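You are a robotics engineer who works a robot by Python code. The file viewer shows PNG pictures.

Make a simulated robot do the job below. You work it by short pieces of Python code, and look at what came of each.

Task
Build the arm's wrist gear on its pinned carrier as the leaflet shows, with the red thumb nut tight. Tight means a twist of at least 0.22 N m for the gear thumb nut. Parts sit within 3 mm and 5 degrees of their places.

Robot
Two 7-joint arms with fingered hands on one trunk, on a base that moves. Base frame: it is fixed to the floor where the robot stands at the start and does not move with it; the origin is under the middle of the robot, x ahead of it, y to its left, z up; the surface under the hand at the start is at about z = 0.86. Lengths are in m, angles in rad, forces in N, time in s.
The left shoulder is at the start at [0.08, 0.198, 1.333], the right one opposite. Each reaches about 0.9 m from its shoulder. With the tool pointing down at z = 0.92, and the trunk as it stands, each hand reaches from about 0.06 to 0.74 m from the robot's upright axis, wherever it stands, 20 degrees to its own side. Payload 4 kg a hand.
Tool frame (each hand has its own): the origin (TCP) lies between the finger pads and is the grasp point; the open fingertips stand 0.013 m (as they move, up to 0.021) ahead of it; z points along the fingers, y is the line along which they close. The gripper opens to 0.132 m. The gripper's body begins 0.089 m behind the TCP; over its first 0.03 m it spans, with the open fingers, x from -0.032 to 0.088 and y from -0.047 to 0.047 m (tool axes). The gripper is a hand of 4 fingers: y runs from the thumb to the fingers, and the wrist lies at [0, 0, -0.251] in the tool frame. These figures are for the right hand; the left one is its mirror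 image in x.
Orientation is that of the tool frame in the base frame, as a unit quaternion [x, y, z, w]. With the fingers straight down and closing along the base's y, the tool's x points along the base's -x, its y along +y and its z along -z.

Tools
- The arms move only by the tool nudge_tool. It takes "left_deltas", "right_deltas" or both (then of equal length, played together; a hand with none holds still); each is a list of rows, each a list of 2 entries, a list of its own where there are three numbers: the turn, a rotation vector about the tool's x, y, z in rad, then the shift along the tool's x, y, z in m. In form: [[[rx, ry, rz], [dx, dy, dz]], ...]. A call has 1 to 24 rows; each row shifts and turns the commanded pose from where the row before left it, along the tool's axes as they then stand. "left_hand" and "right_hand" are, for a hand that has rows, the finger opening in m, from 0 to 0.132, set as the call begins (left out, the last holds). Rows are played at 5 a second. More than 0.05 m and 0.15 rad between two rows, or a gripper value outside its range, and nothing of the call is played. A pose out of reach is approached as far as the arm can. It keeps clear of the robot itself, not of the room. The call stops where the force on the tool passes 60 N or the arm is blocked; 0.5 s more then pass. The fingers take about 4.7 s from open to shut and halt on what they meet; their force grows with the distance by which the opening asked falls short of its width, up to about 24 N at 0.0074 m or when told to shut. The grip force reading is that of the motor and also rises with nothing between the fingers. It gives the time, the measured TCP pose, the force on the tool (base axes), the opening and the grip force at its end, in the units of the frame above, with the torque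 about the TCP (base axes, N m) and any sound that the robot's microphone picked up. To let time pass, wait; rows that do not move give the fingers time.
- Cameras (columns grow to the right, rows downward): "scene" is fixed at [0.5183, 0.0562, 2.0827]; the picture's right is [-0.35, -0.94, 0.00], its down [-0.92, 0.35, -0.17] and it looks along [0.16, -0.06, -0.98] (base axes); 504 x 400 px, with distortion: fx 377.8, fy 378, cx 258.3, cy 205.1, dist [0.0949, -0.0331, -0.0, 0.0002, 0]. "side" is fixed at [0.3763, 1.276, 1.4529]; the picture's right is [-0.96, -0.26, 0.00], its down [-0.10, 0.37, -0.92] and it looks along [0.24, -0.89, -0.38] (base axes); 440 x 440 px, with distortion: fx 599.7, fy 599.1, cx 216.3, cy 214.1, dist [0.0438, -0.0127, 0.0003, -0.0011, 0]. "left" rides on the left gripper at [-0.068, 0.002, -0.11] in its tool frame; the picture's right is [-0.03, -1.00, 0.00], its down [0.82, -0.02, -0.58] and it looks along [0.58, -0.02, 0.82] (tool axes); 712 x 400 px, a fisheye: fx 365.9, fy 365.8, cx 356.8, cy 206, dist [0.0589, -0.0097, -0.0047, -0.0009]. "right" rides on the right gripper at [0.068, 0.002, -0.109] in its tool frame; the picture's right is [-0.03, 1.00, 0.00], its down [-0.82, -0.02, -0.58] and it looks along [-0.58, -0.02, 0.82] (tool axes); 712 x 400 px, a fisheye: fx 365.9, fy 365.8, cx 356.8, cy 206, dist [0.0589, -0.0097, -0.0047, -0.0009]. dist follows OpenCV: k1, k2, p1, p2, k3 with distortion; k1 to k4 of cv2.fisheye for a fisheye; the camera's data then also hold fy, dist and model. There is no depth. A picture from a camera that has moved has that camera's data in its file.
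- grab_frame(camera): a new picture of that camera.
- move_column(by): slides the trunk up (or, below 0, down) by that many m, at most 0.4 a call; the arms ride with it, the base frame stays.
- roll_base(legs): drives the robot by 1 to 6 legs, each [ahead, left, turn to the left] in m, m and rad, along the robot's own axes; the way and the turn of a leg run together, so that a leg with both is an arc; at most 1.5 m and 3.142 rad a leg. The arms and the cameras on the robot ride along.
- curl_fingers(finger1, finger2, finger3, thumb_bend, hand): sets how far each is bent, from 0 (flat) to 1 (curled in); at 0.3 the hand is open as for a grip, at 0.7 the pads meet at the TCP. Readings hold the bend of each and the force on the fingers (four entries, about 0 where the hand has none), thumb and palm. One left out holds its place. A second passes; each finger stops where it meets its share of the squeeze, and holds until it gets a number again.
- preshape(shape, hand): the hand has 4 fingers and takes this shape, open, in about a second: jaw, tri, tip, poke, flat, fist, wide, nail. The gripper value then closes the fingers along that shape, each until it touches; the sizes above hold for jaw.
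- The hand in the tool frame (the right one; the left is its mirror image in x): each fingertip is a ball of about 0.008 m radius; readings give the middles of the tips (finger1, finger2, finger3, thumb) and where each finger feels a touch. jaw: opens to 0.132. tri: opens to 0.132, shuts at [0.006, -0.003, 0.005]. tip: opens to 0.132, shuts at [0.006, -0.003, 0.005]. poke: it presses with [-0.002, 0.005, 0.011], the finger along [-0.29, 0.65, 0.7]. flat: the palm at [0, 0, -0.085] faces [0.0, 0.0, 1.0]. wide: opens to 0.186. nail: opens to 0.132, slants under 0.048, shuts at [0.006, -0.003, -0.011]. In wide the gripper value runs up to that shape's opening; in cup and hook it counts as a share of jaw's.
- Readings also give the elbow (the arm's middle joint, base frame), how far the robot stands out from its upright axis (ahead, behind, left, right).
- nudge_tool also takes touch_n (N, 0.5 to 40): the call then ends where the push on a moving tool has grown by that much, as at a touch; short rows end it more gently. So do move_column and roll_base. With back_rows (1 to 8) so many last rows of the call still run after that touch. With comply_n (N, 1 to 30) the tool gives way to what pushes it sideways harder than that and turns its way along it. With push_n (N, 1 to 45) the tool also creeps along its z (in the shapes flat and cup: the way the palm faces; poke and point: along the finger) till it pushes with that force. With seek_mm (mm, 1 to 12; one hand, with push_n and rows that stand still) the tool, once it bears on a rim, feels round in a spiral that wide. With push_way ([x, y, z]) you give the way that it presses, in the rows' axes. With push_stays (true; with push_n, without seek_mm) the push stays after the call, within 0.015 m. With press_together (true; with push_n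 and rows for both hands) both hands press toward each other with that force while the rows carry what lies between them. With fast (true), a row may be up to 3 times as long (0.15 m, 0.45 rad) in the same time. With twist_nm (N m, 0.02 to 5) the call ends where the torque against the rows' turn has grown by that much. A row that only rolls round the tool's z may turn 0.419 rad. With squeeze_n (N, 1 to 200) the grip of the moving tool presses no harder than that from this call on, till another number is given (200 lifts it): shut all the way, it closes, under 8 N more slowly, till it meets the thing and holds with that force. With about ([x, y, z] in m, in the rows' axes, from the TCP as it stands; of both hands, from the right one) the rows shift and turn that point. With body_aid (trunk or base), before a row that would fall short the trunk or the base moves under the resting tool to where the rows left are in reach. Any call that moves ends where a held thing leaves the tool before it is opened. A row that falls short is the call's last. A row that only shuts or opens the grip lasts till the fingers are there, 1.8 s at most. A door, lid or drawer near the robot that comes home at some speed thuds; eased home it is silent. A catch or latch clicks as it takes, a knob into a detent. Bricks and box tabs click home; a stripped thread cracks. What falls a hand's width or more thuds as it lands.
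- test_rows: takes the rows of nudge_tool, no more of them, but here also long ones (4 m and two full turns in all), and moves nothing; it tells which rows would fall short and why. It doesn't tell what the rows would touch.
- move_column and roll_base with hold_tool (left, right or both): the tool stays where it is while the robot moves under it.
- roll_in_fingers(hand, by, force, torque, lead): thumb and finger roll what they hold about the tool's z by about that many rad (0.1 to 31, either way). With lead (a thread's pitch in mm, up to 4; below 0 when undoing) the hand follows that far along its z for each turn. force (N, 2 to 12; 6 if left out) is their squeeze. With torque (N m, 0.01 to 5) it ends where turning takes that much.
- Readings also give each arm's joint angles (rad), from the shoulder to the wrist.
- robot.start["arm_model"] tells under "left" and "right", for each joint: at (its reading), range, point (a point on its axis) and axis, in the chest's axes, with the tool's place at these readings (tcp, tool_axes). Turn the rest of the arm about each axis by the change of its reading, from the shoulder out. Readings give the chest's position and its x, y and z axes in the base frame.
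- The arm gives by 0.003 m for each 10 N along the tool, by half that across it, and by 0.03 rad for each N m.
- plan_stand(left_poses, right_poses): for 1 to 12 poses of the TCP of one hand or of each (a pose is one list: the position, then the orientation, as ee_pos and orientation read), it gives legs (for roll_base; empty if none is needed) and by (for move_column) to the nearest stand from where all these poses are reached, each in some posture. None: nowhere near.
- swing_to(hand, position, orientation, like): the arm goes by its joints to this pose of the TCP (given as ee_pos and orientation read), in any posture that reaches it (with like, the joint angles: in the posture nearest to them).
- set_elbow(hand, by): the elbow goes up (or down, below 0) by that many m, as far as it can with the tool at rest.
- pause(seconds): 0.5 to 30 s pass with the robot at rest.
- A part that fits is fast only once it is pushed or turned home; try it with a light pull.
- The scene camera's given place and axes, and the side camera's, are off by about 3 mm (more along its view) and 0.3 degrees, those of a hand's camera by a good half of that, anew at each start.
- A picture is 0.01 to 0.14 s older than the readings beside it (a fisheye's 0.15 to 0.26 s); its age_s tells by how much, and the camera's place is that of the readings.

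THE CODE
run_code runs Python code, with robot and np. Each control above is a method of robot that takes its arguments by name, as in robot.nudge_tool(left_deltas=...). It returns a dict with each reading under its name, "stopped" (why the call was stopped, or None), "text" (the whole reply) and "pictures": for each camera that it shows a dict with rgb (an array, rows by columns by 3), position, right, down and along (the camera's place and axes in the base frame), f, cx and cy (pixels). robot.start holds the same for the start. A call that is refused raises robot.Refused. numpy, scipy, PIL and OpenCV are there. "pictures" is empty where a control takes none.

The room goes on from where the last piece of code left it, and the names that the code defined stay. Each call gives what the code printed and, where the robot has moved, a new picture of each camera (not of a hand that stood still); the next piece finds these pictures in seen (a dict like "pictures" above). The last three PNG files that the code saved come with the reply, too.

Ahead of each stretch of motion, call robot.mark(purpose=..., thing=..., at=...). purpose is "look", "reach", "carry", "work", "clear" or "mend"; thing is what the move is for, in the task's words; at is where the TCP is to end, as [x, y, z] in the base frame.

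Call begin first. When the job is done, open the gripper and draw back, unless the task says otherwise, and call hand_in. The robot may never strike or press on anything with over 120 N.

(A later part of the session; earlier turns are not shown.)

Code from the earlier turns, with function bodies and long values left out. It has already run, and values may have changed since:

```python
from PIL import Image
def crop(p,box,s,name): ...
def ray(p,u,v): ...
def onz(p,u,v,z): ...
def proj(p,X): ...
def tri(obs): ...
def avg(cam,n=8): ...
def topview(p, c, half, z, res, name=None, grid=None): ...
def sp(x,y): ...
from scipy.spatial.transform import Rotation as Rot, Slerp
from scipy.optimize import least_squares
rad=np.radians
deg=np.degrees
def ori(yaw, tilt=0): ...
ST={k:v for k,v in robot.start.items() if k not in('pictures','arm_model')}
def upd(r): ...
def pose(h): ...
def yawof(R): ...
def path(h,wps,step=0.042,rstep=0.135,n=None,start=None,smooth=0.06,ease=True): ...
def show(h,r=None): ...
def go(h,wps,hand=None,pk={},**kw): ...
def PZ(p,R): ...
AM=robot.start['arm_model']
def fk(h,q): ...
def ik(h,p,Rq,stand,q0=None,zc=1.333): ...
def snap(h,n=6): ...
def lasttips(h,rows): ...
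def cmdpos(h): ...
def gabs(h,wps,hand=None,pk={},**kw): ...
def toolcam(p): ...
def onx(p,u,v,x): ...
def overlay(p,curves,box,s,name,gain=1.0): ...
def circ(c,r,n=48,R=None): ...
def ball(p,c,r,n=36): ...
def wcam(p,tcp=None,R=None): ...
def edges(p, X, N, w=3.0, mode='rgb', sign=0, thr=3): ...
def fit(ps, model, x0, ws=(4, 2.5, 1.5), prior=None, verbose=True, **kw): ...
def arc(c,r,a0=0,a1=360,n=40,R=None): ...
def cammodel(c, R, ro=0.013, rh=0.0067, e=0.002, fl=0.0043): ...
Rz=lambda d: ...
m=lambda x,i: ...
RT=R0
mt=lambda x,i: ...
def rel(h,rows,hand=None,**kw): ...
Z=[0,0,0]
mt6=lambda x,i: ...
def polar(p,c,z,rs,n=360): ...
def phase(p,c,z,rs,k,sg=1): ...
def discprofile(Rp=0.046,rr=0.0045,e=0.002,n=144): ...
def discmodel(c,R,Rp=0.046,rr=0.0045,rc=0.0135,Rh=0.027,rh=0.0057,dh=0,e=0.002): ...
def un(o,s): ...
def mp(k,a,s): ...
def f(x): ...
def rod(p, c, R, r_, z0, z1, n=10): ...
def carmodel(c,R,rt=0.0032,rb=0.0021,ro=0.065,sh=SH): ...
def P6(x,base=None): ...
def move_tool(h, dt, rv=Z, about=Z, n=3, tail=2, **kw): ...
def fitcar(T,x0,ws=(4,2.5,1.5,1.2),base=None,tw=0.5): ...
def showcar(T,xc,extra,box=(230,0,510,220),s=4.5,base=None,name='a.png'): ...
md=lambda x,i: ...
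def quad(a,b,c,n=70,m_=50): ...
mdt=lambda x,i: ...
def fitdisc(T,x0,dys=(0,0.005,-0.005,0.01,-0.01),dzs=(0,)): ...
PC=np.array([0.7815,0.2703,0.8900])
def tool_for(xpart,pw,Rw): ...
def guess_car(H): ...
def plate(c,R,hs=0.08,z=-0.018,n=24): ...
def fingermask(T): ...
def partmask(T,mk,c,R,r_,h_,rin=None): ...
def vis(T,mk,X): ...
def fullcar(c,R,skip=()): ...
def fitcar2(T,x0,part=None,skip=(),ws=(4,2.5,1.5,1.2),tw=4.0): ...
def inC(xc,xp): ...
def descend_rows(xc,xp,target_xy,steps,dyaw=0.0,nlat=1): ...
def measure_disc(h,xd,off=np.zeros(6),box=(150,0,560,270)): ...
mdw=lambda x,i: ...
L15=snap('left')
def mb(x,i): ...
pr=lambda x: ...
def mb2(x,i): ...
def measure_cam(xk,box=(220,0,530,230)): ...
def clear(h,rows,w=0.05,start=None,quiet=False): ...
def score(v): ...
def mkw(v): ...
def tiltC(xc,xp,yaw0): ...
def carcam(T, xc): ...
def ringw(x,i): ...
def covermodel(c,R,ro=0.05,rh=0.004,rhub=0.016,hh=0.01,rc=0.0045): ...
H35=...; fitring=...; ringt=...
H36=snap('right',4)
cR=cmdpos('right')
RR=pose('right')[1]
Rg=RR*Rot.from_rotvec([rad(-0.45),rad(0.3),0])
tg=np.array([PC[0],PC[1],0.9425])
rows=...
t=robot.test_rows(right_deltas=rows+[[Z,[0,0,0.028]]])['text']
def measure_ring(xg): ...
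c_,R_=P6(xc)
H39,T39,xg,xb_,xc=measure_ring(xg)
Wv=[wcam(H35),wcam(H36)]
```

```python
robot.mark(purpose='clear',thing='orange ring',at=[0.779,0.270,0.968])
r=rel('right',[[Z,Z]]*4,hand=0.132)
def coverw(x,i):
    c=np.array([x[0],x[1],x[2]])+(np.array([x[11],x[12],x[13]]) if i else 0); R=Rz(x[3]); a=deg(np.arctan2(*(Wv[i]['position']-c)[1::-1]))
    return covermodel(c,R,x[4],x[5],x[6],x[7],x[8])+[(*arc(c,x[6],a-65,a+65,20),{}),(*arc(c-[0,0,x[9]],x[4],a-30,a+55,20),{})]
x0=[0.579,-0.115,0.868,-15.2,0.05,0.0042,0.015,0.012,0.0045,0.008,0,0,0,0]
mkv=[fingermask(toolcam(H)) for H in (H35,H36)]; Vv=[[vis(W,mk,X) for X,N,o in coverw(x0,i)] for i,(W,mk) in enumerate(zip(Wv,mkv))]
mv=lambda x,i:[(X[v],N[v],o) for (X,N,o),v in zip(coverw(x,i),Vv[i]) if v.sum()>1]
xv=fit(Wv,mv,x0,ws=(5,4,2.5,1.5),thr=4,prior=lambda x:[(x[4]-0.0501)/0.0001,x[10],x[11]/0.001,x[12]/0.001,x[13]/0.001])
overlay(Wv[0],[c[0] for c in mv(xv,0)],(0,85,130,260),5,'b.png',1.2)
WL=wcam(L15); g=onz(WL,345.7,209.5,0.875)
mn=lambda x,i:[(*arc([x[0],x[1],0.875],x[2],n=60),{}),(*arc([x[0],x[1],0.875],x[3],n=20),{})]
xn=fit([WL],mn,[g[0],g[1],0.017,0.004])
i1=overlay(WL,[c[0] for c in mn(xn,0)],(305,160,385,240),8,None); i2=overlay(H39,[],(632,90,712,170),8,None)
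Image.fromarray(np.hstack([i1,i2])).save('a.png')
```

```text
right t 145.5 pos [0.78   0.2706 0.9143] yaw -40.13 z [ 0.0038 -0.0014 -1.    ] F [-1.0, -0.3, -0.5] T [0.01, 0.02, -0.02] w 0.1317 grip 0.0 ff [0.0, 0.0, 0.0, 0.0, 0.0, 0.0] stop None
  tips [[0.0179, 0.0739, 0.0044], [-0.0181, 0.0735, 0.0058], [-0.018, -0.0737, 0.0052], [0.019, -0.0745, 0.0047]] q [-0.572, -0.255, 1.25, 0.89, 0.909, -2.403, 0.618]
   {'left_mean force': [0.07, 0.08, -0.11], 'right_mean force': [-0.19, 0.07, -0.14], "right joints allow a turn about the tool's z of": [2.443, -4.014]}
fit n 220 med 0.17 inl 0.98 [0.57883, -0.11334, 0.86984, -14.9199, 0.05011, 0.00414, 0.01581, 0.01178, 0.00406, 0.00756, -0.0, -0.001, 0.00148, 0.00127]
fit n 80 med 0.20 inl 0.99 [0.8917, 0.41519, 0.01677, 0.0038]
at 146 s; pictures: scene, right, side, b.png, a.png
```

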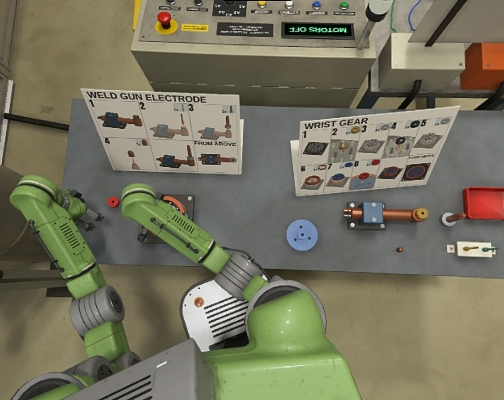

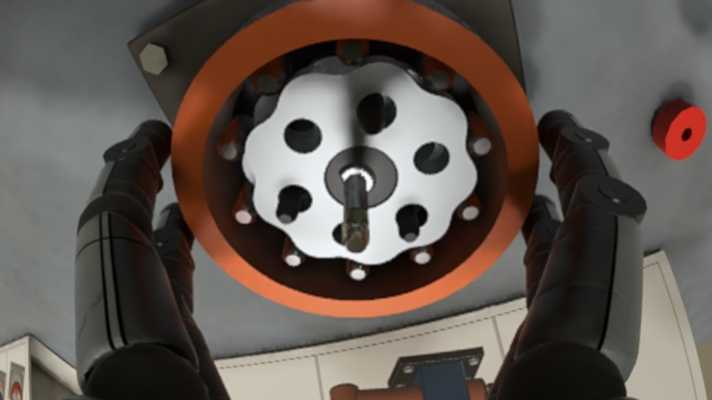

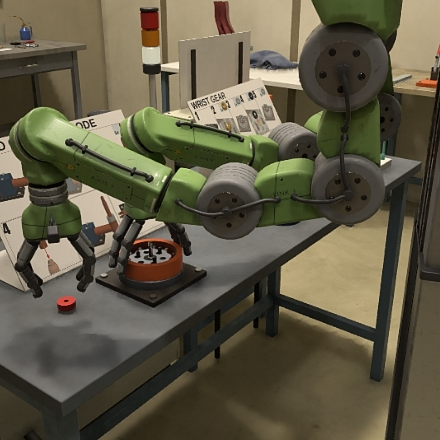

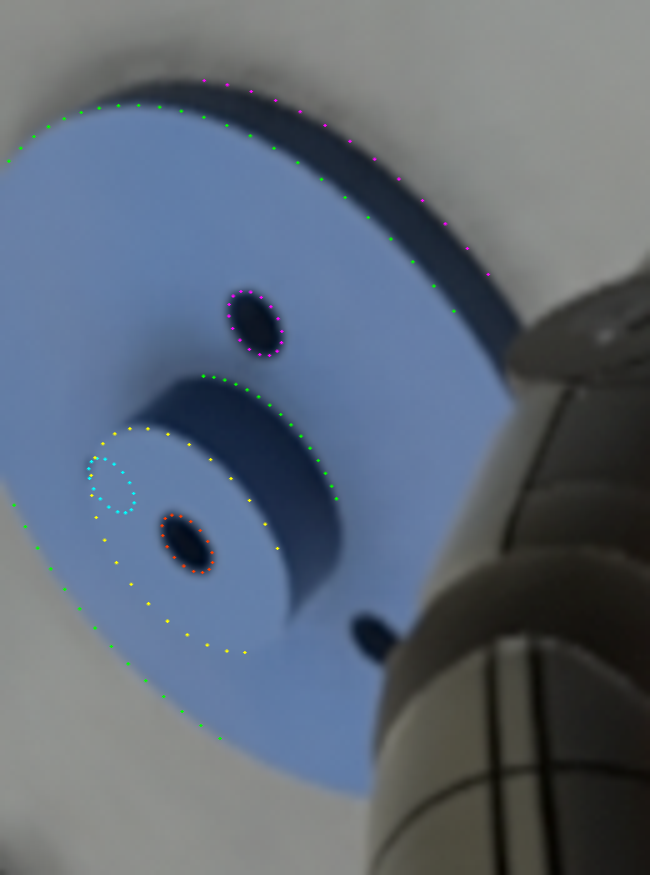

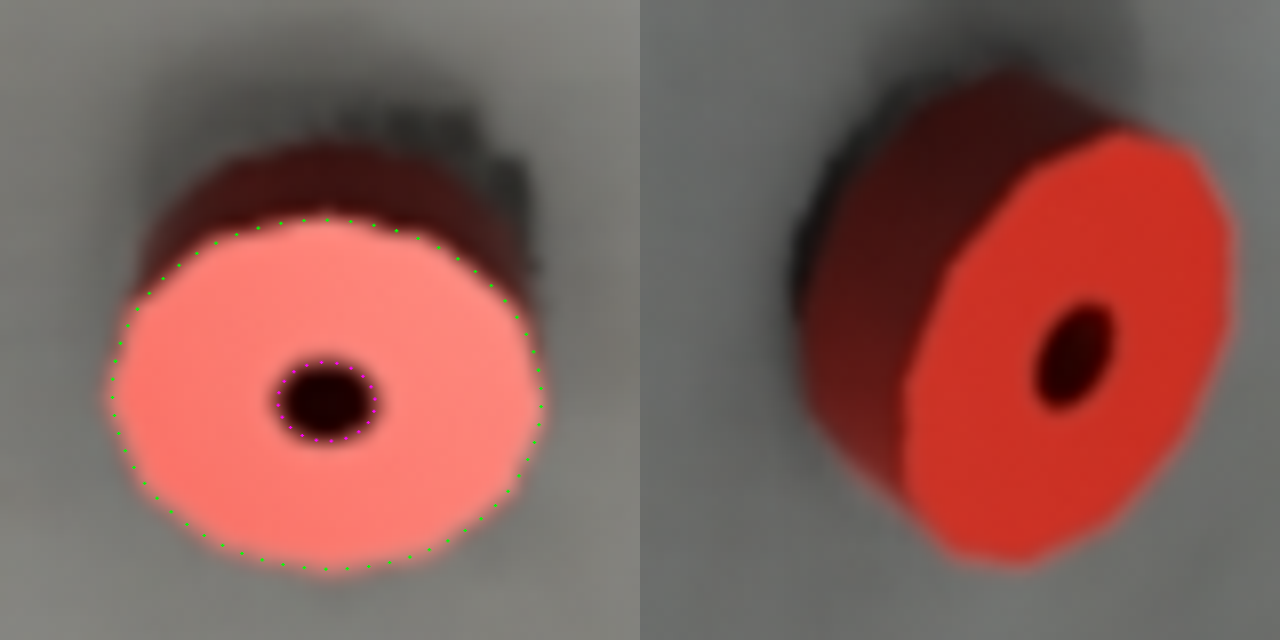

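```python
cR=cmdpos('right'); RR=pose('right')[1]; Rg=ori(-75); tg=np.array([0.5785,-0.1135,0.903])
up=cR+[0,0,0.036]
wp=[(cR+[-0.008,-0.018,0.056],ori(-42)),([0.72,0.15,0.968],ori(-52)),(tg+[0.008,0.016,0.02],ori(-73)),(tg,Rg)]
rows=path('right',wp,start=(up,RR),step=0.031,smooth=0.03)
t=robot.test_rows(right_deltas=[[Z,RR.inv().apply([0,0,0.036]).tolist()]]+rows+[[Z,[0,0,0.02]]])['text']; print(len(rows),t)
if t.startswith('every') and clear('right',rows,0.1,(up,RR))>0.02:
    r=rel('right',[[Z,[0,0,-k]] for k in (0.008,0.014,0.014)])
    robot.mark(purpose='reach',thing='blue cover',at=[tg[0],tg[1],0.884])
    r=gabs('right',wp,hand=0.034,pk=dict(step=0.029,smooth=0.03))
    r=upd(robot.pause(seconds=0.5)); show('right')
    CV=[0.0501,0.00414,0.0158,0.0118,0.00406]
    def covert(x,i):
        c_,R_=P6(x); Rb=Rot.from_rotvec([rad(x[4]),rad(x[5]),0])*RT
        return covermodel(c_,R_,*CV)+[(*arc(c_,CV[2],120,240,16,R=Rb),{})]
    def fitcover(T,x0,ws=(8,5,3,1.5),pri=None):
        mk=fingermask(T); V=[vis(T,mk,X) for X,N,o in covert(x0,0)]
        mm=lambda x,i:[(X[v],N[v],o) for (X,N,o),v in zip(covert(x,0),V) if v.sum()>1]
        x=fit([T],mm,x0,ws=ws,thr=3,prior=pri); T['pp']=np.vstack([c[0] for c in mm(x,0)]); return x
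    H40=snap('right',4); T40=toolcam(H40); g=H40['R'].inv().apply([0.5785,-0.1135,0.869]-H40['tcp'])
    xo=fitcover(T40,[*g,60,0,0])
    overlay(T40,[T40['pp']],(170,0,540,290),3.4,'a.png',1.2)
```

```text
16 right hand would fall short: row 12, 13, 14, 15, 16, 17 (row 12: the arm would meet the robot's body; short by 0.027 m and 0.035 rad; another posture of the arm reaches the last pose; with body_aid the robot looks for a place from which the rows are in reach)
right fingertips at the last pose, as now bent (base frame): [[0.644, -0.076, 0.877], [0.653, -0.111, 0.877], [0.51, -0.149, 0.876], [0.501, -0.113, 0.877]]
at 146 s; pictures: scene, side
```

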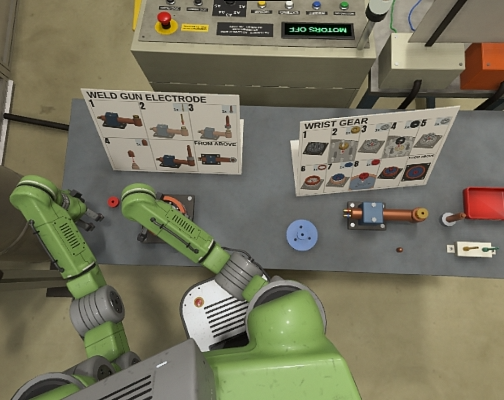

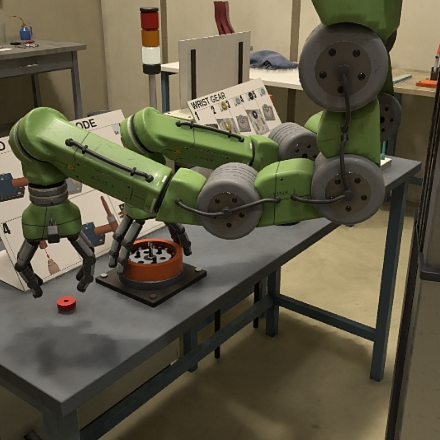

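```python
rp=[PZ([0.5785,-0.1135,0.883],ori(-75)),PZ([0.5785,-0.1135,0.92],ori(-75)),PZ([0.7815,0.2703,0.98],ori(-53)),PZ([0.7815,0.2703,0.93],ori(-53))]
lp=[PZ([0.8917,0.4152,0.876],ori(170)),PZ([0.7815,0.2703,0.965],ori(280)),PZ([0.7815,0.2703,0.945],ori(0))]
print(robot.plan_stand(left_poses=lp,right_poses=rp)['text']); print(robot.plan_stand(right_poses=rp)['text']); print(robot.plan_stand(left_poses=lp)['text'])
print(ST['robot x, y, heading'])
cL=cmdpos('left'); RL=pose('left')[1]
for d in ([-0.08,-0.04],[-0.10,-0.06],[-0.11,-0.09],[-0.08,-0.10],[-0.06,-0.13]):
    d3=np.r_[d,0]
    w1=[(cR+[0,0,0.056],RR),((cR+tg-d3)/2*[1,1,0]+[0,0,0.96],ori(-57)),(tg-d3+[0,0,0.015],Rg),(tg-d3-[0,0,0.021],Rg),(tg-d3+[0.01,0.02,0.03],Rg),(np.r_[PC[:2],0.982]-d3,ori(-53)),(np.r_[PC[:2],0.93]-d3,ori(-53))]
    w2=[(np.array([0.864,0.475,0.953])-d3,RL),(np.array([0.8917,0.4152,0.875])-d3,ori(170)),(np.array([0.88,0.40,0.95])-d3,ori(200)),(np.r_[PC[:2],0.968]-d3,ori(280))]
    def lr(w,p,R):
        out=[]
        for p2,R2 in w: out.append([(R.inv()*R2).as_rotvec().tolist(),R.inv().apply(p2-p).tolist()]); p,R=p2,R2
        return out
    print(d,robot.test_rows(right_deltas=lr(w1,cR,RR))['text'].split('\n')[0],'|',robot.test_rows(left_deltas=lr(w2[:3],cL,RL))['text'].split('\n')[0])
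```

```text
legs: [[0.15, -0.075, 0.0]]
by: 0.1
legs: []
by: 0.1
legs: [[0.0, 0.0, -0.262]]
by: 0.0
[0.3466, 0.2416, 0.006]
[-0.08, -0.04] right hand would fall short: row 3, 4, 5, 6 (row 3: the arm would meet the robot's body; short by 0.096 m and 0.157 rad; another posture of the arm reaches the last pose; with body_aid the robot looks for a place from which the rows are in reach) | every row is in reach
[-0.1, -0.06] right hand would fall short: row 3, 4, 5, 6 (row 3: the arm would meet the robot's body; short by 0.072 m and 0.122 rad; another posture of the arm reaches the last pose; with body_aid the robot looks for a place from which the rows are in reach) | every row is in reach
[-0.11, -0.09] right hand would fall short: row 3, 4, 5 (row 3: the arm would meet the robot's body; short by 0.04 m and 0.07 rad; another posture of the arm reaches the last pose; with body_aid the robot looks for a place from which the rows are in reach) | every row is in reach
[-0.08, -0.1] right hand would fall short: row 3, 4, 5 (row 3: the arm would meet the robot's body; short by 0.035 m and 0.07 rad; another posture of the arm reaches the last pose; with body_aid the robot looks for a place from which the rows are in reach) | every row is in reach
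[-0.06, -0.13] right hand would fall short: row 3, 6, 7 (row 3: the arm would meet the robot's body; short by 0.005 m and 0.017 rad; the last pose is in reach with the trunk moved by -0.05 m; with body_aid the robot looks for a place from which the rows are in reach) | every row is in reach
at 146 s; pictures: scene, side
```

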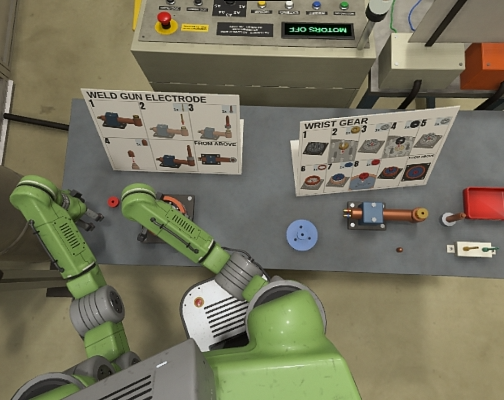

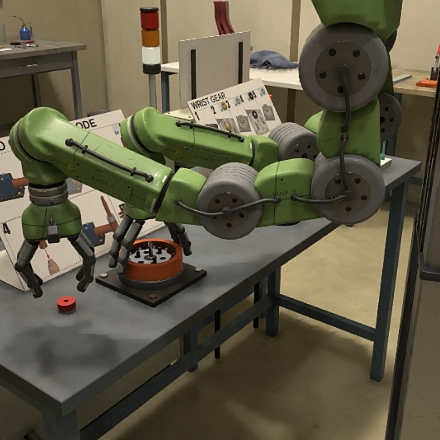

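```python
def emu(d,dz,dyaw=0):
    B=np.array([0.3466,0.2416,0]); Ri=Rz(-dyaw)
    return lambda p,R:(B+Ri.apply(np.array(p)-B-np.r_[d,dz]),Ri*R)
for d,dz,dy in (([0,0],0.06,0),([0,0],0.095,0),([-0.05,-0.05],0.06,0),([-0.05,-0.05],0.095,0),([-0.05,0],0.06,-15),([-0.06,0],0.0,-20),([-0.08,-0.03],0.0,-18)):
    E=emu(d,dz,dy)
    w1=[(cR+[0,0,max(0,0.056-dz)],RR),E([0.70,0.10,0.965],ori(-57)),E(tg+[0,0,0.015],Rg),E(tg-[0,0,0.021],Rg),E(tg+[0.02,0.04,0.02],Rg),E([0.73,0.16,0.982],ori(-56)),E(np.r_[PC[:2],0.982],ori(-53)),E(np.r_[PC[:2],0.93],ori(-53))]
    w2=[E([0.864,0.475,0.953],RL),E([0.8917,0.4152,0.875],ori(170)),E([0.88,0.40,0.95],ori(200)),E([0.82,0.42,0.968],ori(280))]
    print(d,dz,dy,robot.test_rows(right_deltas=lr(w1,cR,RR))['text'].split('\n')[0][:150],'|',robot.test_rows(left_deltas=lr(w2,cL,RL))['text'].split('\n')[0][:150])
```

```text
[0, 0] 0.06 0 right hand would fall short: row 3 (row 3: the arm would meet the robot's body; short by 0.156 m and 0.192 rad; another posture of the arm reaches the | every row is in reach
[0, 0] 0.095 0 every row is in reach | every row is in reach
[-0.05, -0.05] 0.06 0 right hand would fall short: row 3 (row 3: the arm would meet the robot's body; short by 0.093 m and 0.122 rad; another posture of the arm reaches the | every row is in reach
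[-0.05, -0.05] 0.095 0 every row is in reach | every row is in reach
[-0.05, 0] 0.06 -15 right hand would fall short: row 8 (row 8: the arm would meet the other arm; short by 0.053 m and 0.0 rad; another posture of the arm reaches the last | every row is in reach
[-0.06, 0] 0.0 -20 right hand would fall short: row 7, 8 (row 7: the arm would meet the other arm; short by 0.057 m and 0.017 rad; no clear posture reaches the last pose | every row is in reach
[-0.08, -0.03] 0.0 -18 right hand would fall short: row 7, 8 (row 7: the arm would meet the other arm; short by 0.073 m and 0.035 rad; no clear posture reaches the last pose | every row is in reach
at 146 s; pictures: scene, side
```

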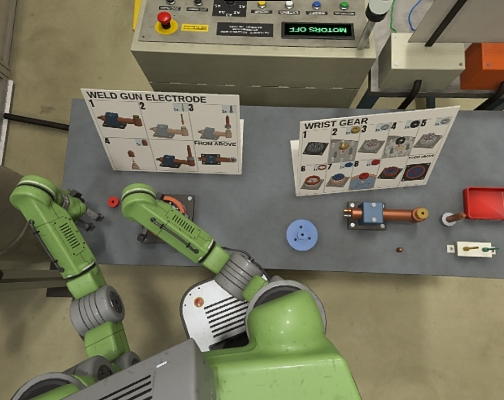

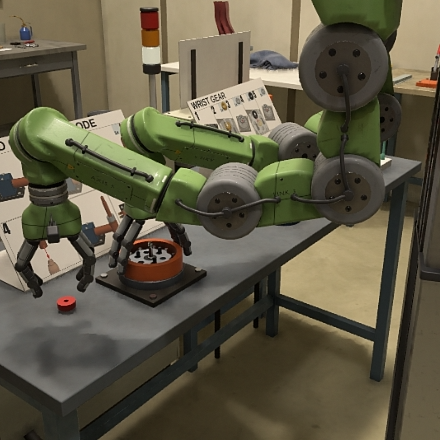

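```python
robot.mark(purpose='clear',thing='orange ring',at=[0.779,0.270,1.009])
r=upd(robot.move_column(by=0.095)); show('right',r); print(ST['chest position'],ST['trunk travel left (down, up)'])
cR=cmdpos('right'); RR=pose('right')[1]
wp=[([0.69,0.08,0.945],ori(-57)),(tg+[0.012,0.02,0.008],ori(-73)),(tg,Rg)]
rows=path('right',wp,start=(cR,RR),step=0.028,smooth=0.08)
t=robot.test_rows(right_deltas=rows+[[Z,[0,0,0.021]]])['text']; print(len(rows),t)
CV=[0.0501,0.00414,0.0158,0.0118,0.00406]
def covert(x,i):
    c_,R_=P6(x); Rb=Rot.from_rotvec([rad(x[4]),rad(x[5]),0])*RT
    return covermodel(c_,R_,*CV)+[(*arc(c_,CV[2],120,240,16,R=Rb),{})]
def fitcover(T,x0,ws=(8,5,3,1.5),pri=None):
    mk=fingermask(T); V=[vis(T,mk,X) for X,N,o in covert(x0,0)]
    mm=lambda x,i:[(X[v],N[v],o) for (X,N,o),v in zip(covert(x,0),V) if v.sum()>1]
    x=fit([T],mm,x0,ws=ws,thr=3,prior=pri); T['pp']=np.vstack([c[0] for c in mm(x,0)]); return x
if t.startswith('every') and clear('right',rows,0.1,(cR,RR))>0.02:
    robot.mark(purpose='reach',thing='blue cover',at=[tg[0],tg[1],0.884])
    r=rel('right',rows+[[Z,Z]]*2,hand=0.034,squeeze_n=10)
    H40=snap('right',4); T40=toolcam(H40); g=H40['R'].inv().apply([0.5785,-0.1135,0.869]-H40['tcp'])
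    xo=fitcover(T40,[*g,60,0,0])
    overlay(T40,[T40['pp']],(170,0,540,290),3.4,'a.png',1.2)
```

```text
right t 147.2 pos [0.7805 0.2688 1.0085] yaw -40.13 z [ 0.0038 -0.0014 -1.    ] F [0.4, 0.5, -0.1] T [-0.03, -0.02, 0.01] w 0.1317 grip 0.1 ff [0.0, 0.0, 0.1, 0.0, 0.0, 0.0] stop None
  tips [[0.0179, 0.0739, 0.0044], [-0.0181, 0.0735, 0.0058], [-0.018, -0.0737, 0.0052], [0.019, -0.0745, 0.0047]] q [-0.571, -0.262, 1.267, 0.88, 0.909, -2.403, 0.616]
[0.3483, 0.2404, 1.4211] [-0.835, 0.005]
17 every row is in reach
right fingertips at the last pose, as now bent (base frame): [[0.645, -0.077, 0.877], [0.654, -0.112, 0.877], [0.511, -0.15, 0.875], [0.501, -0.114, 0.876]]
162fi 157fi 153fi 149fi 144fi 140fi 136fi 133fi 131fi 130fi 131fi 139fi 118fi 97fi 79fi 68fi 66fi
right t 150.6 pos [0.6618 0.0328 0.9339] yaw -61.49 z [-0.0024  0.0038 -1.    ] F [-0.1, 0.3, 0.0] T [-0.05, 0.0, 0.0] w 0.0326 grip 0.0 ff [0.1, 0.0, 0.0, 0.1, 0.0, 0.0] stop stopped in row 12 (right hand): the arm was blocked (arm near the robot's body); the commanded pose is now the measured one
  tips [[0.0179, 0.0256, 0.0054], [-0.0177, 0.0245, 0.0048], [-0.0176, -0.0244, 0.0047], [0.0191, -0.0247, 0.0053]] q [0.044, -0.984, 1.185, 1.531, 0.752, -2.15, 0.208]
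   {"right joints allow a turn about the tool's z of": [2.793, -3.491], 'stops so far': 1, 'stopped in row 12 (right hand)': "the arm was blocked (arm near the robot's body); the commanded pose is now the measured one"}
fit n 0 med nan inl nan [-0.08914, -0.14377, 0.0641, 81.45192, -0.84763, -0.21395]
at 151 s; pictures: scene, right, left, side, a.png
```

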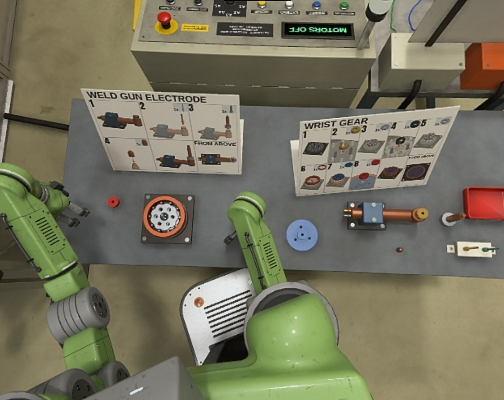

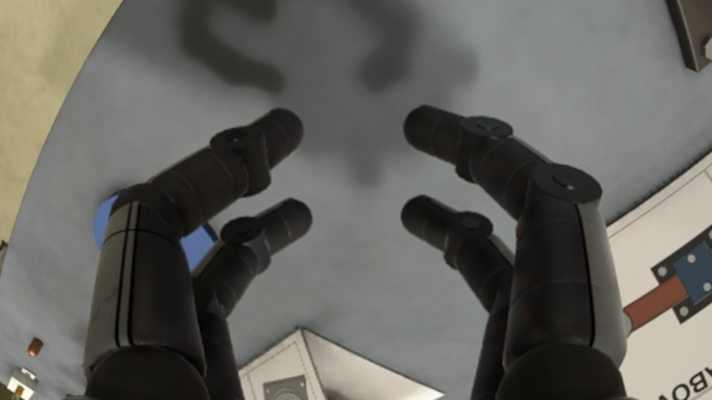

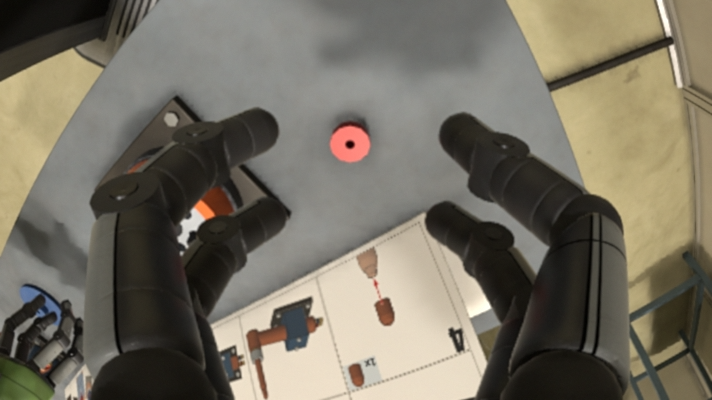

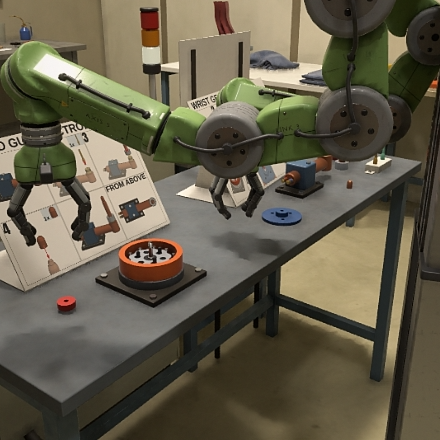

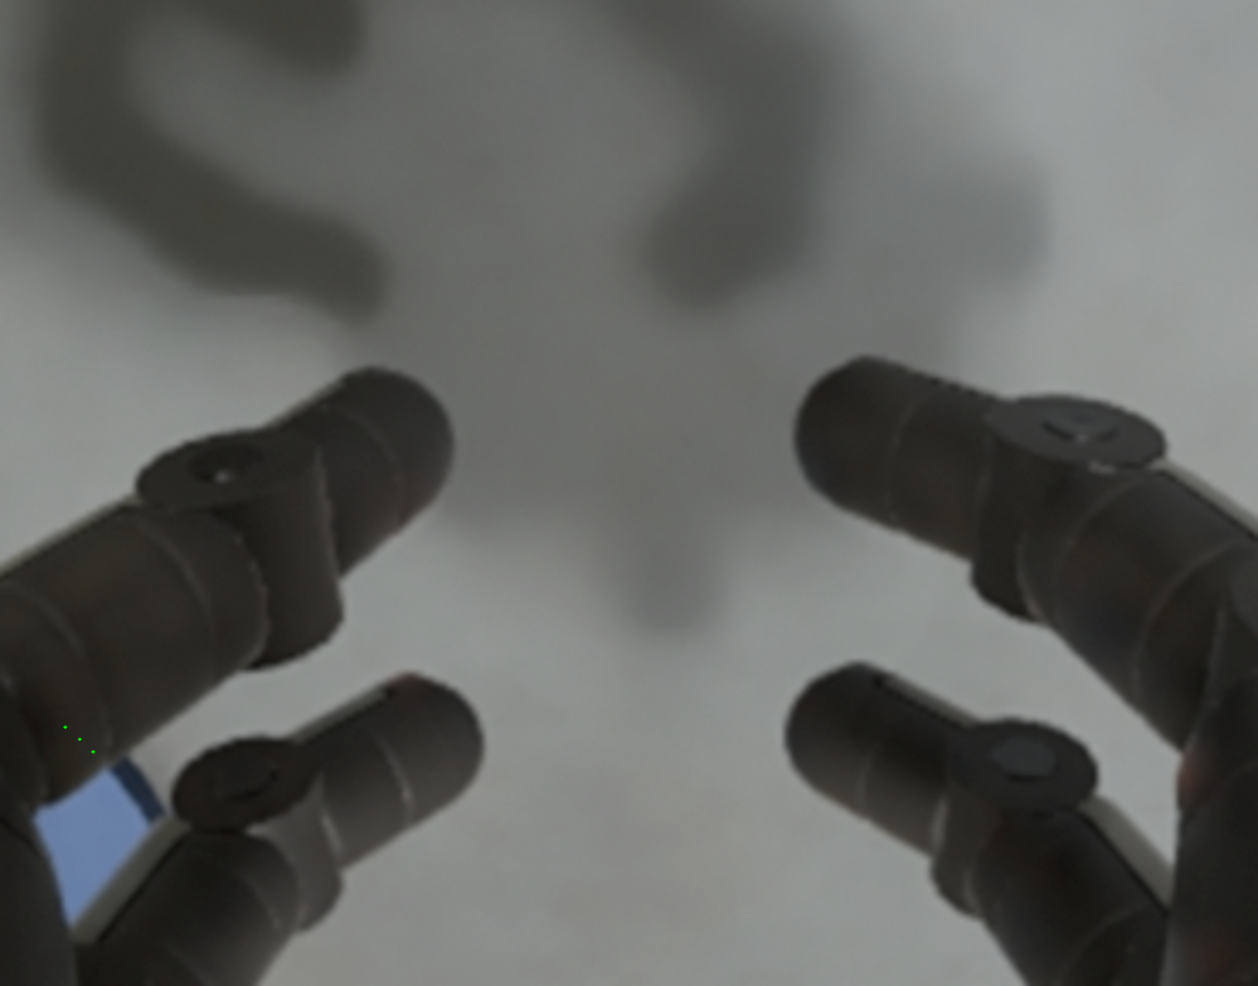

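```python
def ik2(h,p,Rq,j2,q0):
    ch=np.array(ST['chest position']); pl=np.array(p)-ch; Rl=Rq.as_matrix(); lo,hi=np.array(AM[h]['range']).T
    def f(x):
        a,b,_=fk(h,x); return np.r_[a-pl,0.2*Rot.from_matrix(b.T@Rl).as_rotvec(),0.01*(x[1]-j2)]
    s=least_squares(f,np.clip(q0,lo+1e-3,hi-1e-3),bounds=(lo,hi)); return np.linalg.norm(s.fun[:6]),s.x
q0=np.array(ST['right_joint angles']); ch=np.array(ST['chest position']); print(ch,ST['right_elbow'],fk('right',q0)[0]+ch)
for j2 in (-0.7,-0.55,-0.4,-0.25,-0.1):
    e,q=ik2('right',tg+[0,0,0.007],Rg,j2,q0); print(j2,round(e,5),q,fk('right',q)[2][2:4].ravel())
for j2 in (-0.7,-0.5,-0.3,-0.1):
    e,q=ik2('right',pose('right')[0],pose('right')[1],j2,q0); print('here',j2,round(e,5),q,fk('right',q)[2][3]+ch)
e,q1=ik2('right',tg+[0,0,0.007],Rg,-0.25,q0)
for s_ in np.linspace(0,1,7):
    a,b,pts=fk('right',q0+(q1-q0)*s_); print(a+ch,b[:,2],pts[2])
```

```text
[0.3453 0.2389 1.4216] [0.3506, 0.0451, 1.1716] [0.6594 0.0336 0.9345]
-0.7 0.0 [ 0.7884 -0.7     0.6265  1.8831  0.8278 -2.281  -0.2222] [ 0.0013 -0.1192 -0.128   0.0182 -0.1361 -0.2981]
-0.55 0.0 [ 0.7884 -0.55    0.3714  2.0417  0.8923 -2.3757 -0.1577] [ 0.0157 -0.1337 -0.1427  0.02   -0.1379 -0.3144]
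-0.4 0.0 [ 0.7884 -0.4     0.1036  2.1959  0.9423 -2.445  -0.1076] [ 0.0315 -0.1496 -0.1542  0.0215 -0.1394 -0.3254]
-0.25 0.0 [ 0.7884 -0.25   -0.181   2.3457  0.9649 -2.4752 -0.085 ] [ 0.0483 -0.1665 -0.1622  0.0222 -0.1401 -0.3299]
-0.1 1e-05 [ 0.7884 -0.1156 -0.4537  2.4751  0.9516 -2.4575 -0.0984] [ 0.0639 -0.1822 -0.1662  0.0218 -0.1397 -0.3272]
here -0.7 0.0 [ 0.0459 -0.7     0.7586  1.8147  0.9144 -2.3989  0.3673] [0.3608 0.0456 1.1281]
here -0.5 0.0 [ 0.0459 -0.5     0.426   2.0259  1.0363 -2.5594  0.4895] [0.3662 0.0453 1.1046]
here -0.3 0.0 [ 0.0459 -0.3001  0.0712  2.2304  1.1384 -2.6817  0.5918] [0.3705 0.0451 1.09  ]
here -0.1 0.0 [ 0.0459 -0.1    -0.3155  2.4279  1.1647 -2.7118  0.6181] [0.3716 0.0451 1.0868]
[0.6594 0.0336 0.9345] [ 0.0024  0.0043 -1.    ] [-0.0623 -0.1898 -0.0926]
[0.6507 0.006  0.9211] [ 0.0001  0.0072 -1.    ] [-0.0482 -0.1746 -0.109 ]
[ 0.6401 -0.0202  0.9111] [-0.0008  0.0091 -1.    ] [-0.0309 -0.1633 -0.1237]
[ 0.6276 -0.0453  0.9049] [-0.0007  0.0096 -1.    ] [-0.0114 -0.1567 -0.1365]
[ 0.6133 -0.0692  0.9025] [-0.0001  0.0083 -1.    ] [ 0.0092 -0.1549 -0.1473]
[ 0.5969 -0.0919  0.9042] [ 0.0003  0.0051 -1.    ] [ 0.0295 -0.1583 -0.1559]
[ 0.5785 -0.1135  0.91  ] [-0.  0. -1.] [ 0.0483 -0.1665 -0.1622]
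at 151 s; pictures: none, as the robot has not moved
```

```python
robot.mark(purpose='mend',thing='blue cover (elbow down to clear the body)',at=[tg[0],tg[1],0.884])
r=upd(robot.set_elbow(hand='right',by=-0.08)); show('right',r); print(ST['right_elbow'])
cR=cmdpos('right'); RR=pose('right')[1]
rows=path('right',[(tg+[0.012,0.02,0.008],ori(-73)),(tg,Rg)],start=(cR,RR),step=0.026,smooth=0.08)
t=robot.test_rows(right_deltas=rows+[[Z,[0,0,0.021]]])['text']; print(len(rows),t)
if t.startswith('every') and ST['right_joint angles'][1]>-0.6:
    robot.mark(purpose='reach',thing='blue cover',at=[tg[0],tg[1],0.884])
    r=rel('right',rows+[[Z,Z]]*2)
    if r['stopped'] is None:
        H40=snap('right',4); T40=toolcam(H40); g=H40['R'].inv().apply([0.5785,-0.1135,0.869]-H40['tcp'])
        xo=fitcover(T40,[*g,60,0,0])
        overlay(T40,[T40['pp']],(170,0,540,290),3.4,'a.png',1.2)
```

```text
right t 152.0 pos [0.6613 0.0329 0.934 ] yaw -61.49 z [-0.0024  0.0038 -1.    ] F [-0.1, 0.0, 0.2] T [-0.01, -0.02, 0.0] w 0.0326 grip 0.0 ff [0.0, 0.0, 0.0, 0.0, 0.0, 0.1] stop None
  tips [[0.0179, 0.0256, 0.0054], [-0.0177, 0.0245, 0.0048], [-0.0176, -0.0244, 0.0047], [0.0191, -0.0247, 0.0053]] q [0.044, -0.969, 1.161, 1.557, 0.771, -2.182, 0.227]
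   {'stops so far': 1}
[0.3543, 0.0437, 1.1658]
8 every row is in reach
right fingertips at the last pose, as now bent (base frame): [[0.598, -0.089, 0.877], [0.608, -0.124, 0.877], [0.56, -0.137, 0.876], [0.55, -0.101, 0.875]]
at 152 s; pictures: scene, side
```

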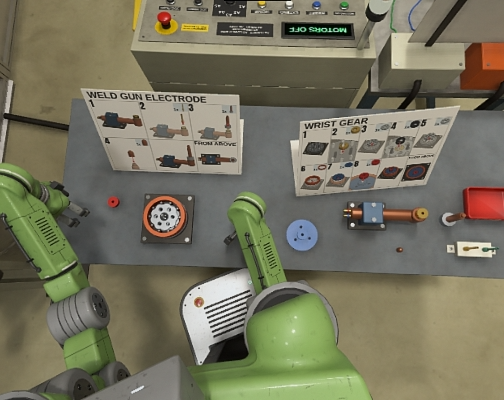

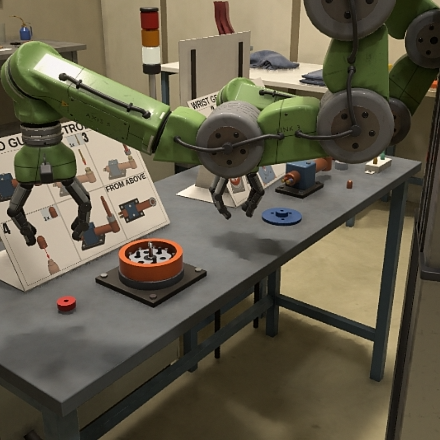

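```python
print(r['text'][-900:])
q0=np.array(ST['right_joint angles'])
for pt,ps_,j2 in (([0.645,0.005,0.94],-64,-0.3),([0.63,-0.02,0.935],-66,-0.25)):
    e,q1=ik2('right',pt,ori(ps_),j2,q0); print(q1)
    for s_ in np.linspace(0,1,7):
        a,b,pts=fk('right',q0+(q1-q0)*s_); print(a+ch,b[:,2],pts[2],pts[3])
print(robot.test_rows(right_deltas=rows)['text'])
```

```text
[0.087, -0.126, 1.285, 0.801, 2.098, 2.578, -0.614]
left_elbow: [0.5675, 0.451, 1.2175]
right_ee_pos: [0.6613, 0.0329, 0.934]
right_orientation: [0.511, 0.859, 0.001, -0.002]
right_ft_force: [-0.1, 0.0, 0.2]
right_ft_torque: [-0.01, -0.02, 0.0]
right_width: 0.0326
right_grip_force: 0.0
right_shape: jaw
right_bend: [0.6, 0.6, 0.6, 0.61]
right_finger forces: [0.0, 0.0, 0.0, 0.0, 0.0, 0.1]
right_fingertips: [[0.0179, 0.0256, 0.0054], [-0.0177, 0.0245, 0.0048], [-0.0176, -0.0244, 0.0047], [0.0191, -0.0247, 0.0053]]
right_joint angles: [0.044, -0.969, 1.161, 1.557, 0.771, -2.182, 0.227]
right_elbow: [0.3543, 0.0437, 1.1658]
trunk travel left (down, up): [-0.832, 0.008]
robot x, y, heading: [0.3466, 0.2416, 0.006]
stands out: [0.595, 0.275, 0.322, 0.275]
chest position: [0.3456, 0.2385, 1.4193]
chest axes: [[1.0, 0.0024, -0.0015], [-0.0024, 1.0, -0.0001], [0.0015, 0.0001, 1.0]]
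stops so far: 1
[ 0.1674 -0.3     0.0001  2.3282  1.1965 -2.7524  0.5745]
[0.6583 0.0335 0.937 ] [-0.0007  0.0041 -1.    ] [-0.0609 -0.1898 -0.0947] [ 0.0068 -0.193  -0.2525]
[0.6525 0.0317 0.9315] [-0.011   0.0153 -0.9998] [-0.0493 -0.1877 -0.1095] [ 0.0052 -0.1914 -0.2723]
[0.6482 0.0288 0.9284] [-0.0175  0.0221 -0.9996] [-0.0361 -0.1863 -0.1229] [ 0.0048 -0.1899 -0.2897]
[0.6452 0.0248 0.9278] [-0.0199  0.024  -0.9995] [-0.0215 -0.1855 -0.1348] [ 0.0056 -0.1885 -0.3044]
[0.6437 0.0196 0.9298] [-0.018   0.0211 -0.9996] [-0.0057 -0.1854 -0.145 ] [ 0.0074 -0.1872 -0.3163]
[0.6435 0.0131 0.9346] [-0.0114  0.0131 -0.9999] [ 0.0111 -0.1861 -0.1534] [ 0.0103 -0.1862 -0.3252]
[0.6447 0.0054 0.9423] [-0.  0. -1.] [ 0.0286 -0.1877 -0.1599] [ 0.0139 -0.1854 -0.331 ]
[ 0.2935 -0.25   -0.161   2.4205  1.147  -2.6969  0.4341]
[0.6583 0.0335 0.937 ] [-0.0007  0.0041 -1.    ] [-0.0609 -0.1898 -0.0947] [ 0.0068 -0.193  -0.2525]
[0.6508 0.0265 0.9285] [-0.0086  0.0133 -0.9999] [-0.0482 -0.1852 -0.1105] [ 0.0032 -0.1897 -0.2744]
[0.6445 0.0189 0.9231] [-0.0131  0.019  -0.9997] [-0.0335 -0.1818 -0.1248] [ 0.001  -0.1863 -0.293 ]
[0.6393 0.0106 0.9212] [-0.0144  0.0209 -0.9997] [-0.0173 -0.1798 -0.1372] [ 0.0002 -0.183  -0.3081]
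[0.6351 0.0016 0.9228] [-0.0125  0.0186 -0.9998] [ 0.0003 -0.1795 -0.1477] [ 0.0008 -0.1797 -0.3195]
[ 0.632  -0.0085  0.9282] [-0.0077  0.0117 -0.9999] [ 0.0187 -0.1808 -0.1561] [ 0.0026 -0.1768 -0.327 ]
[ 0.6297 -0.0196  0.9373] [-0.  0. -1.] [ 0.0378 -0.184  -0.1622] [ 0.0055 -0.1743 -0.3306]
every row is in reach
right fingertips at the last pose, as now bent (base frame): [[0.598, -0.089, 0.898], [0.608, -0.124, 0.898], [0.559, -0.137, 0.897], [0.55, -0.101, 0.896]]
at 152 s; pictures: scene, side
```

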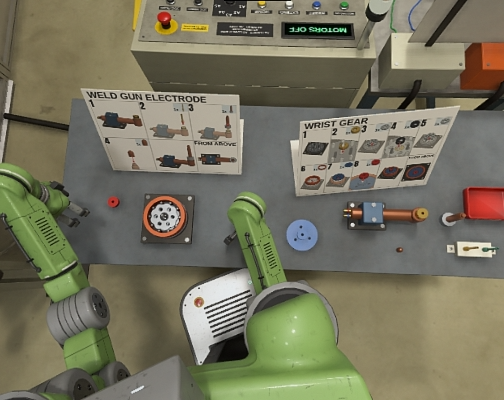

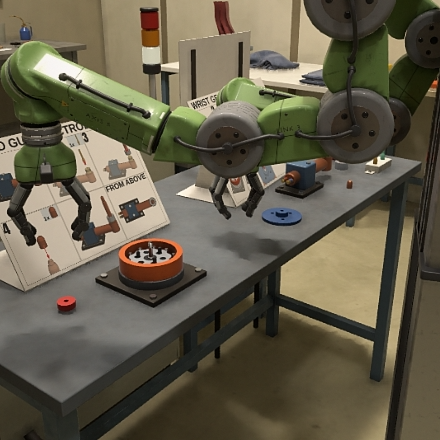

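```python
pt=[0.63,-0.02,0.938]; e,q1=ik2('right',pt,ori(-66),-0.3,q0)
robot.mark(purpose='reach',thing='blue cover',at=[tg[0],tg[1],0.884])
r=upd(robot.swing_to(hand='right',position=pt,orientation=ori(-66).as_quat().tolist(),like=q1.tolist())); show('right',r); print(ST['right_elbow'],ST['chest position'])
cR=cmdpos('right'); RR=pose('right')[1]
rows=path('right',[(tg+[0.012,0.02,0.01],ori(-73)),(tg,Rg)],start=(cR,RR),step=0.024,smooth=0.08)
t=robot.test_rows(right_deltas=rows+[[Z,[0,0,0.021]]])['text']; print(len(rows),t)
if t.startswith('every') and ST['right_joint angles'][1]>-0.6:
    r=rel('right',rows+[[Z,Z]]*2)
    if r['stopped'] is None:
        H40=snap('right',4); T40=toolcam(H40); g=H40['R'].inv().apply([0.5785,-0.1135,0.869]-H40['tcp'])
        xo=fitcover(T40,[*g,60,0,0])
        overlay(T40,[T40['pp']],(170,0,540,290),3.4,'a.png',1.2)
```

```text
right t 153.5 pos [0.6346 0.0582 0.916 ] yaw -61.97 z [-0.0518  0.1498 -0.9874] F [0.3, -0.4, 0.5] T [0.0, 0.02, -0.03] w 0.0326 grip 0.0 ff [0.0, 0.0, 0.1, 0.0, 0.1, 0.0] stop stopped (right hand): the arm was blocked (arm near the robot's body); the commanded pose is now the measured one
  tips [[0.0179, 0.0256, 0.0054], [-0.0177, 0.0245, 0.0048], [-0.0176, -0.0244, 0.0047], [0.0191, -0.0247, 0.0053]] q [0.098, -1.007, 1.14, 1.559, 0.915, -2.183, 0.206]
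   {'stops so far': 2, 'stopped (right hand)': "the arm was blocked (arm near the robot's body); the commanded pose is now the measured one"}
[0.3396, 0.0503, 1.1653] [0.3461, 0.2383, 1.4164]
9 every row is in reach
right fingertips at the last pose, as now bent (base frame): [[0.598, -0.089, 0.877], [0.608, -0.124, 0.877], [0.559, -0.137, 0.877], [0.55, -0.101, 0.876]]
at 154 s; pictures: scene, right, side
```

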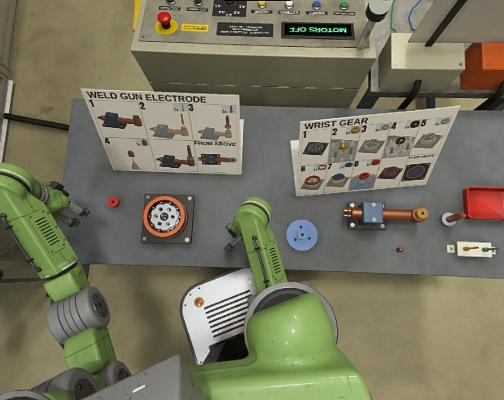

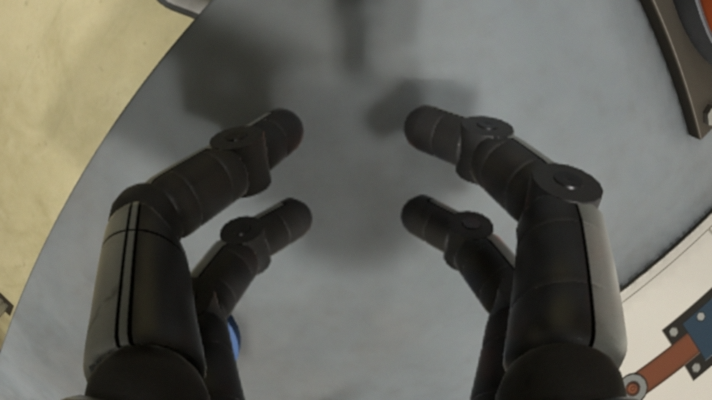

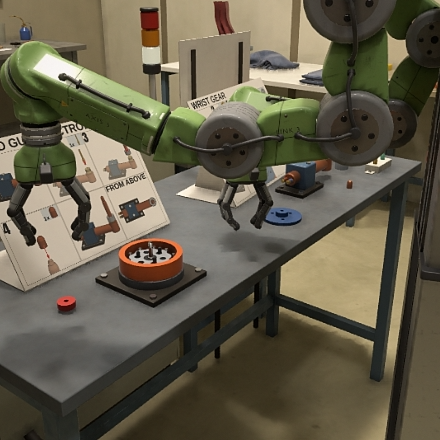

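```python
robot.mark(purpose='mend',thing='blue cover (stand back to reach it)',at=[0.635,0.058,0.916])
r=upd(robot.roll_base(legs=[[-0.175,-0.21,0.0]],hold_tool='right')); show('right',r); show('left'); print(ST['robot x, y, heading'],ST['chest position'])
STD=tuple(ST['robot x, y, heading'])
cR=cmdpos('right'); RR=pose('right')[1]
rows=path('right',[(tg+[0.01,0.03,0.012],ori(-73)),(tg,Rg)],start=(cR,RR),step=0.026,smooth=0.08)
t=robot.test_rows(right_deltas=rows+[[Z,[0,0,0.021]]])['text']; print(len(rows),t); clear('right',rows,0.034,(cR,RR))
```

```text
right t 159.7 pos [0.6344 0.059  0.9162] yaw -61.97 z [-0.0518  0.1498 -0.9874] F [-0.5, 0.5, 0.1] T [0.0, -0.01, 0.02] w 0.0326 grip 0.0 ff [0.0, 0.0, 0.0, 0.0, 0.0, 0.0] stop None
  tips [[0.0179, 0.0256, 0.0054], [-0.0177, 0.0245, 0.0048], [-0.0176, -0.0244, 0.0047], [0.0191, -0.0247, 0.0053]] q [-0.443, -0.127, 1.016, 0.782, 0.833, -2.023, 0.646]
   {'stops so far': 2}
left t 159.7 pos [0.6892 0.2663 1.0465] yaw 119.84 z [-0.0082 -0.0022 -1.    ] F [0.2, 0.2, -0.1] T [0.02, 0.03, 0.01] w 0.0537 grip 0.0 ff [0.0, 0.0, 0.0, 0.0, 0.0, 0.1] stop None
  tips [[-0.0183, 0.0345, 0.0052], [0.0187, 0.0346, 0.005], [0.0185, -0.0349, 0.0056], [-0.0192, -0.0352, 0.0063]] q [0.087, -0.131, 1.302, 0.794, 2.087, 2.59, -0.625]
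[0.1694, 0.0291, 0.004] [0.1711, 0.0289, 1.4155]
9 every row is in reach
right fingertips at the last pose, as now bent (base frame): [[0.598, -0.089, 0.877], [0.607, -0.124, 0.877], [0.559, -0.137, 0.877], [0.55, -0.101, 0.876]]
173fi 166fi 148fi 131fi 117fi 105fi 97fi 92fi 91fi
at 160 s; pictures: scene, left, side
```

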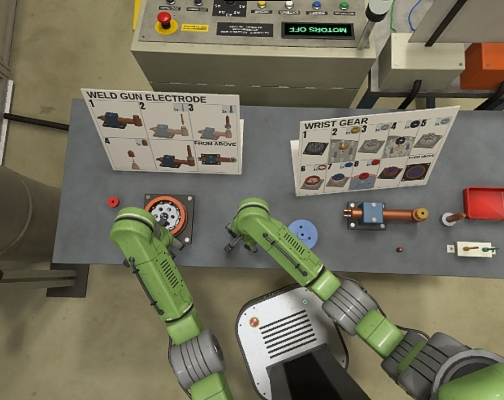

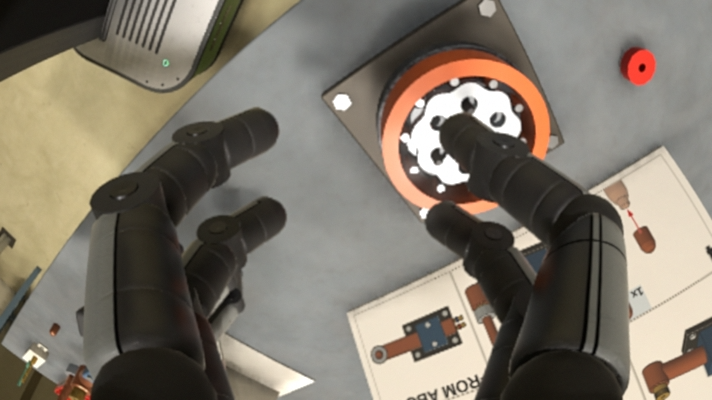

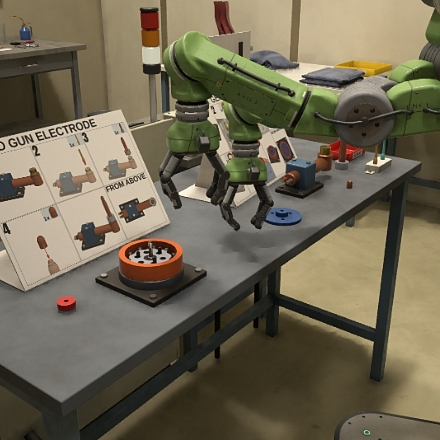

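```python
robot.mark(purpose='reach',thing='blue cover',at=[tg[0],tg[1],0.884])
r=rel('right',rows+[[Z,Z]]*2)
if r['stopped'] is None:
    H40=snap('right',4); T40=toolcam(H40); g=H40['R'].inv().apply([0.5785,-0.1135,0.869]-H40['tcp'])
    xo=fitcover(T40,[*g,60,0,0])
    overlay(T40,[T40['pp']],(170,0,540,290),3.4,'a.png',1.2)
```

```text
right t 162.1 pos [ 0.5764 -0.1147  0.904 ] yaw -74.72 z [-0.0024 -0.0032 -1.    ] F [-0.6, -1.0, 0.2] T [0.01, 0.03, -0.02] w 0.0326 grip 0.0 ff [0.0, 0.0, 0.1, 0.0, 0.1, 0.1] stop None
  tips [[0.0179, 0.0256, 0.0054], [-0.0177, 0.0245, 0.0048], [-0.0176, -0.0244, 0.0047], [0.0191, -0.0247, 0.0053]] q [-0.162, -0.609, 1.169, 1.107, 0.688, -2.053, 0.59]
   {'left_mean force': [0.26, 0.0, 0.01], 'right_mean force': [-0.26, -0.14, 0.48], "right joints allow a turn about the tool's z of": [2.443, -3.665], 'stops so far': 2}
fit n 152 med 0.21 inl 0.79 [-2e-05, 0.00197, 0.0356, 59.44361, 0.14362, -0.21092]
at 162 s; pictures: scene, right, side, a.png
```

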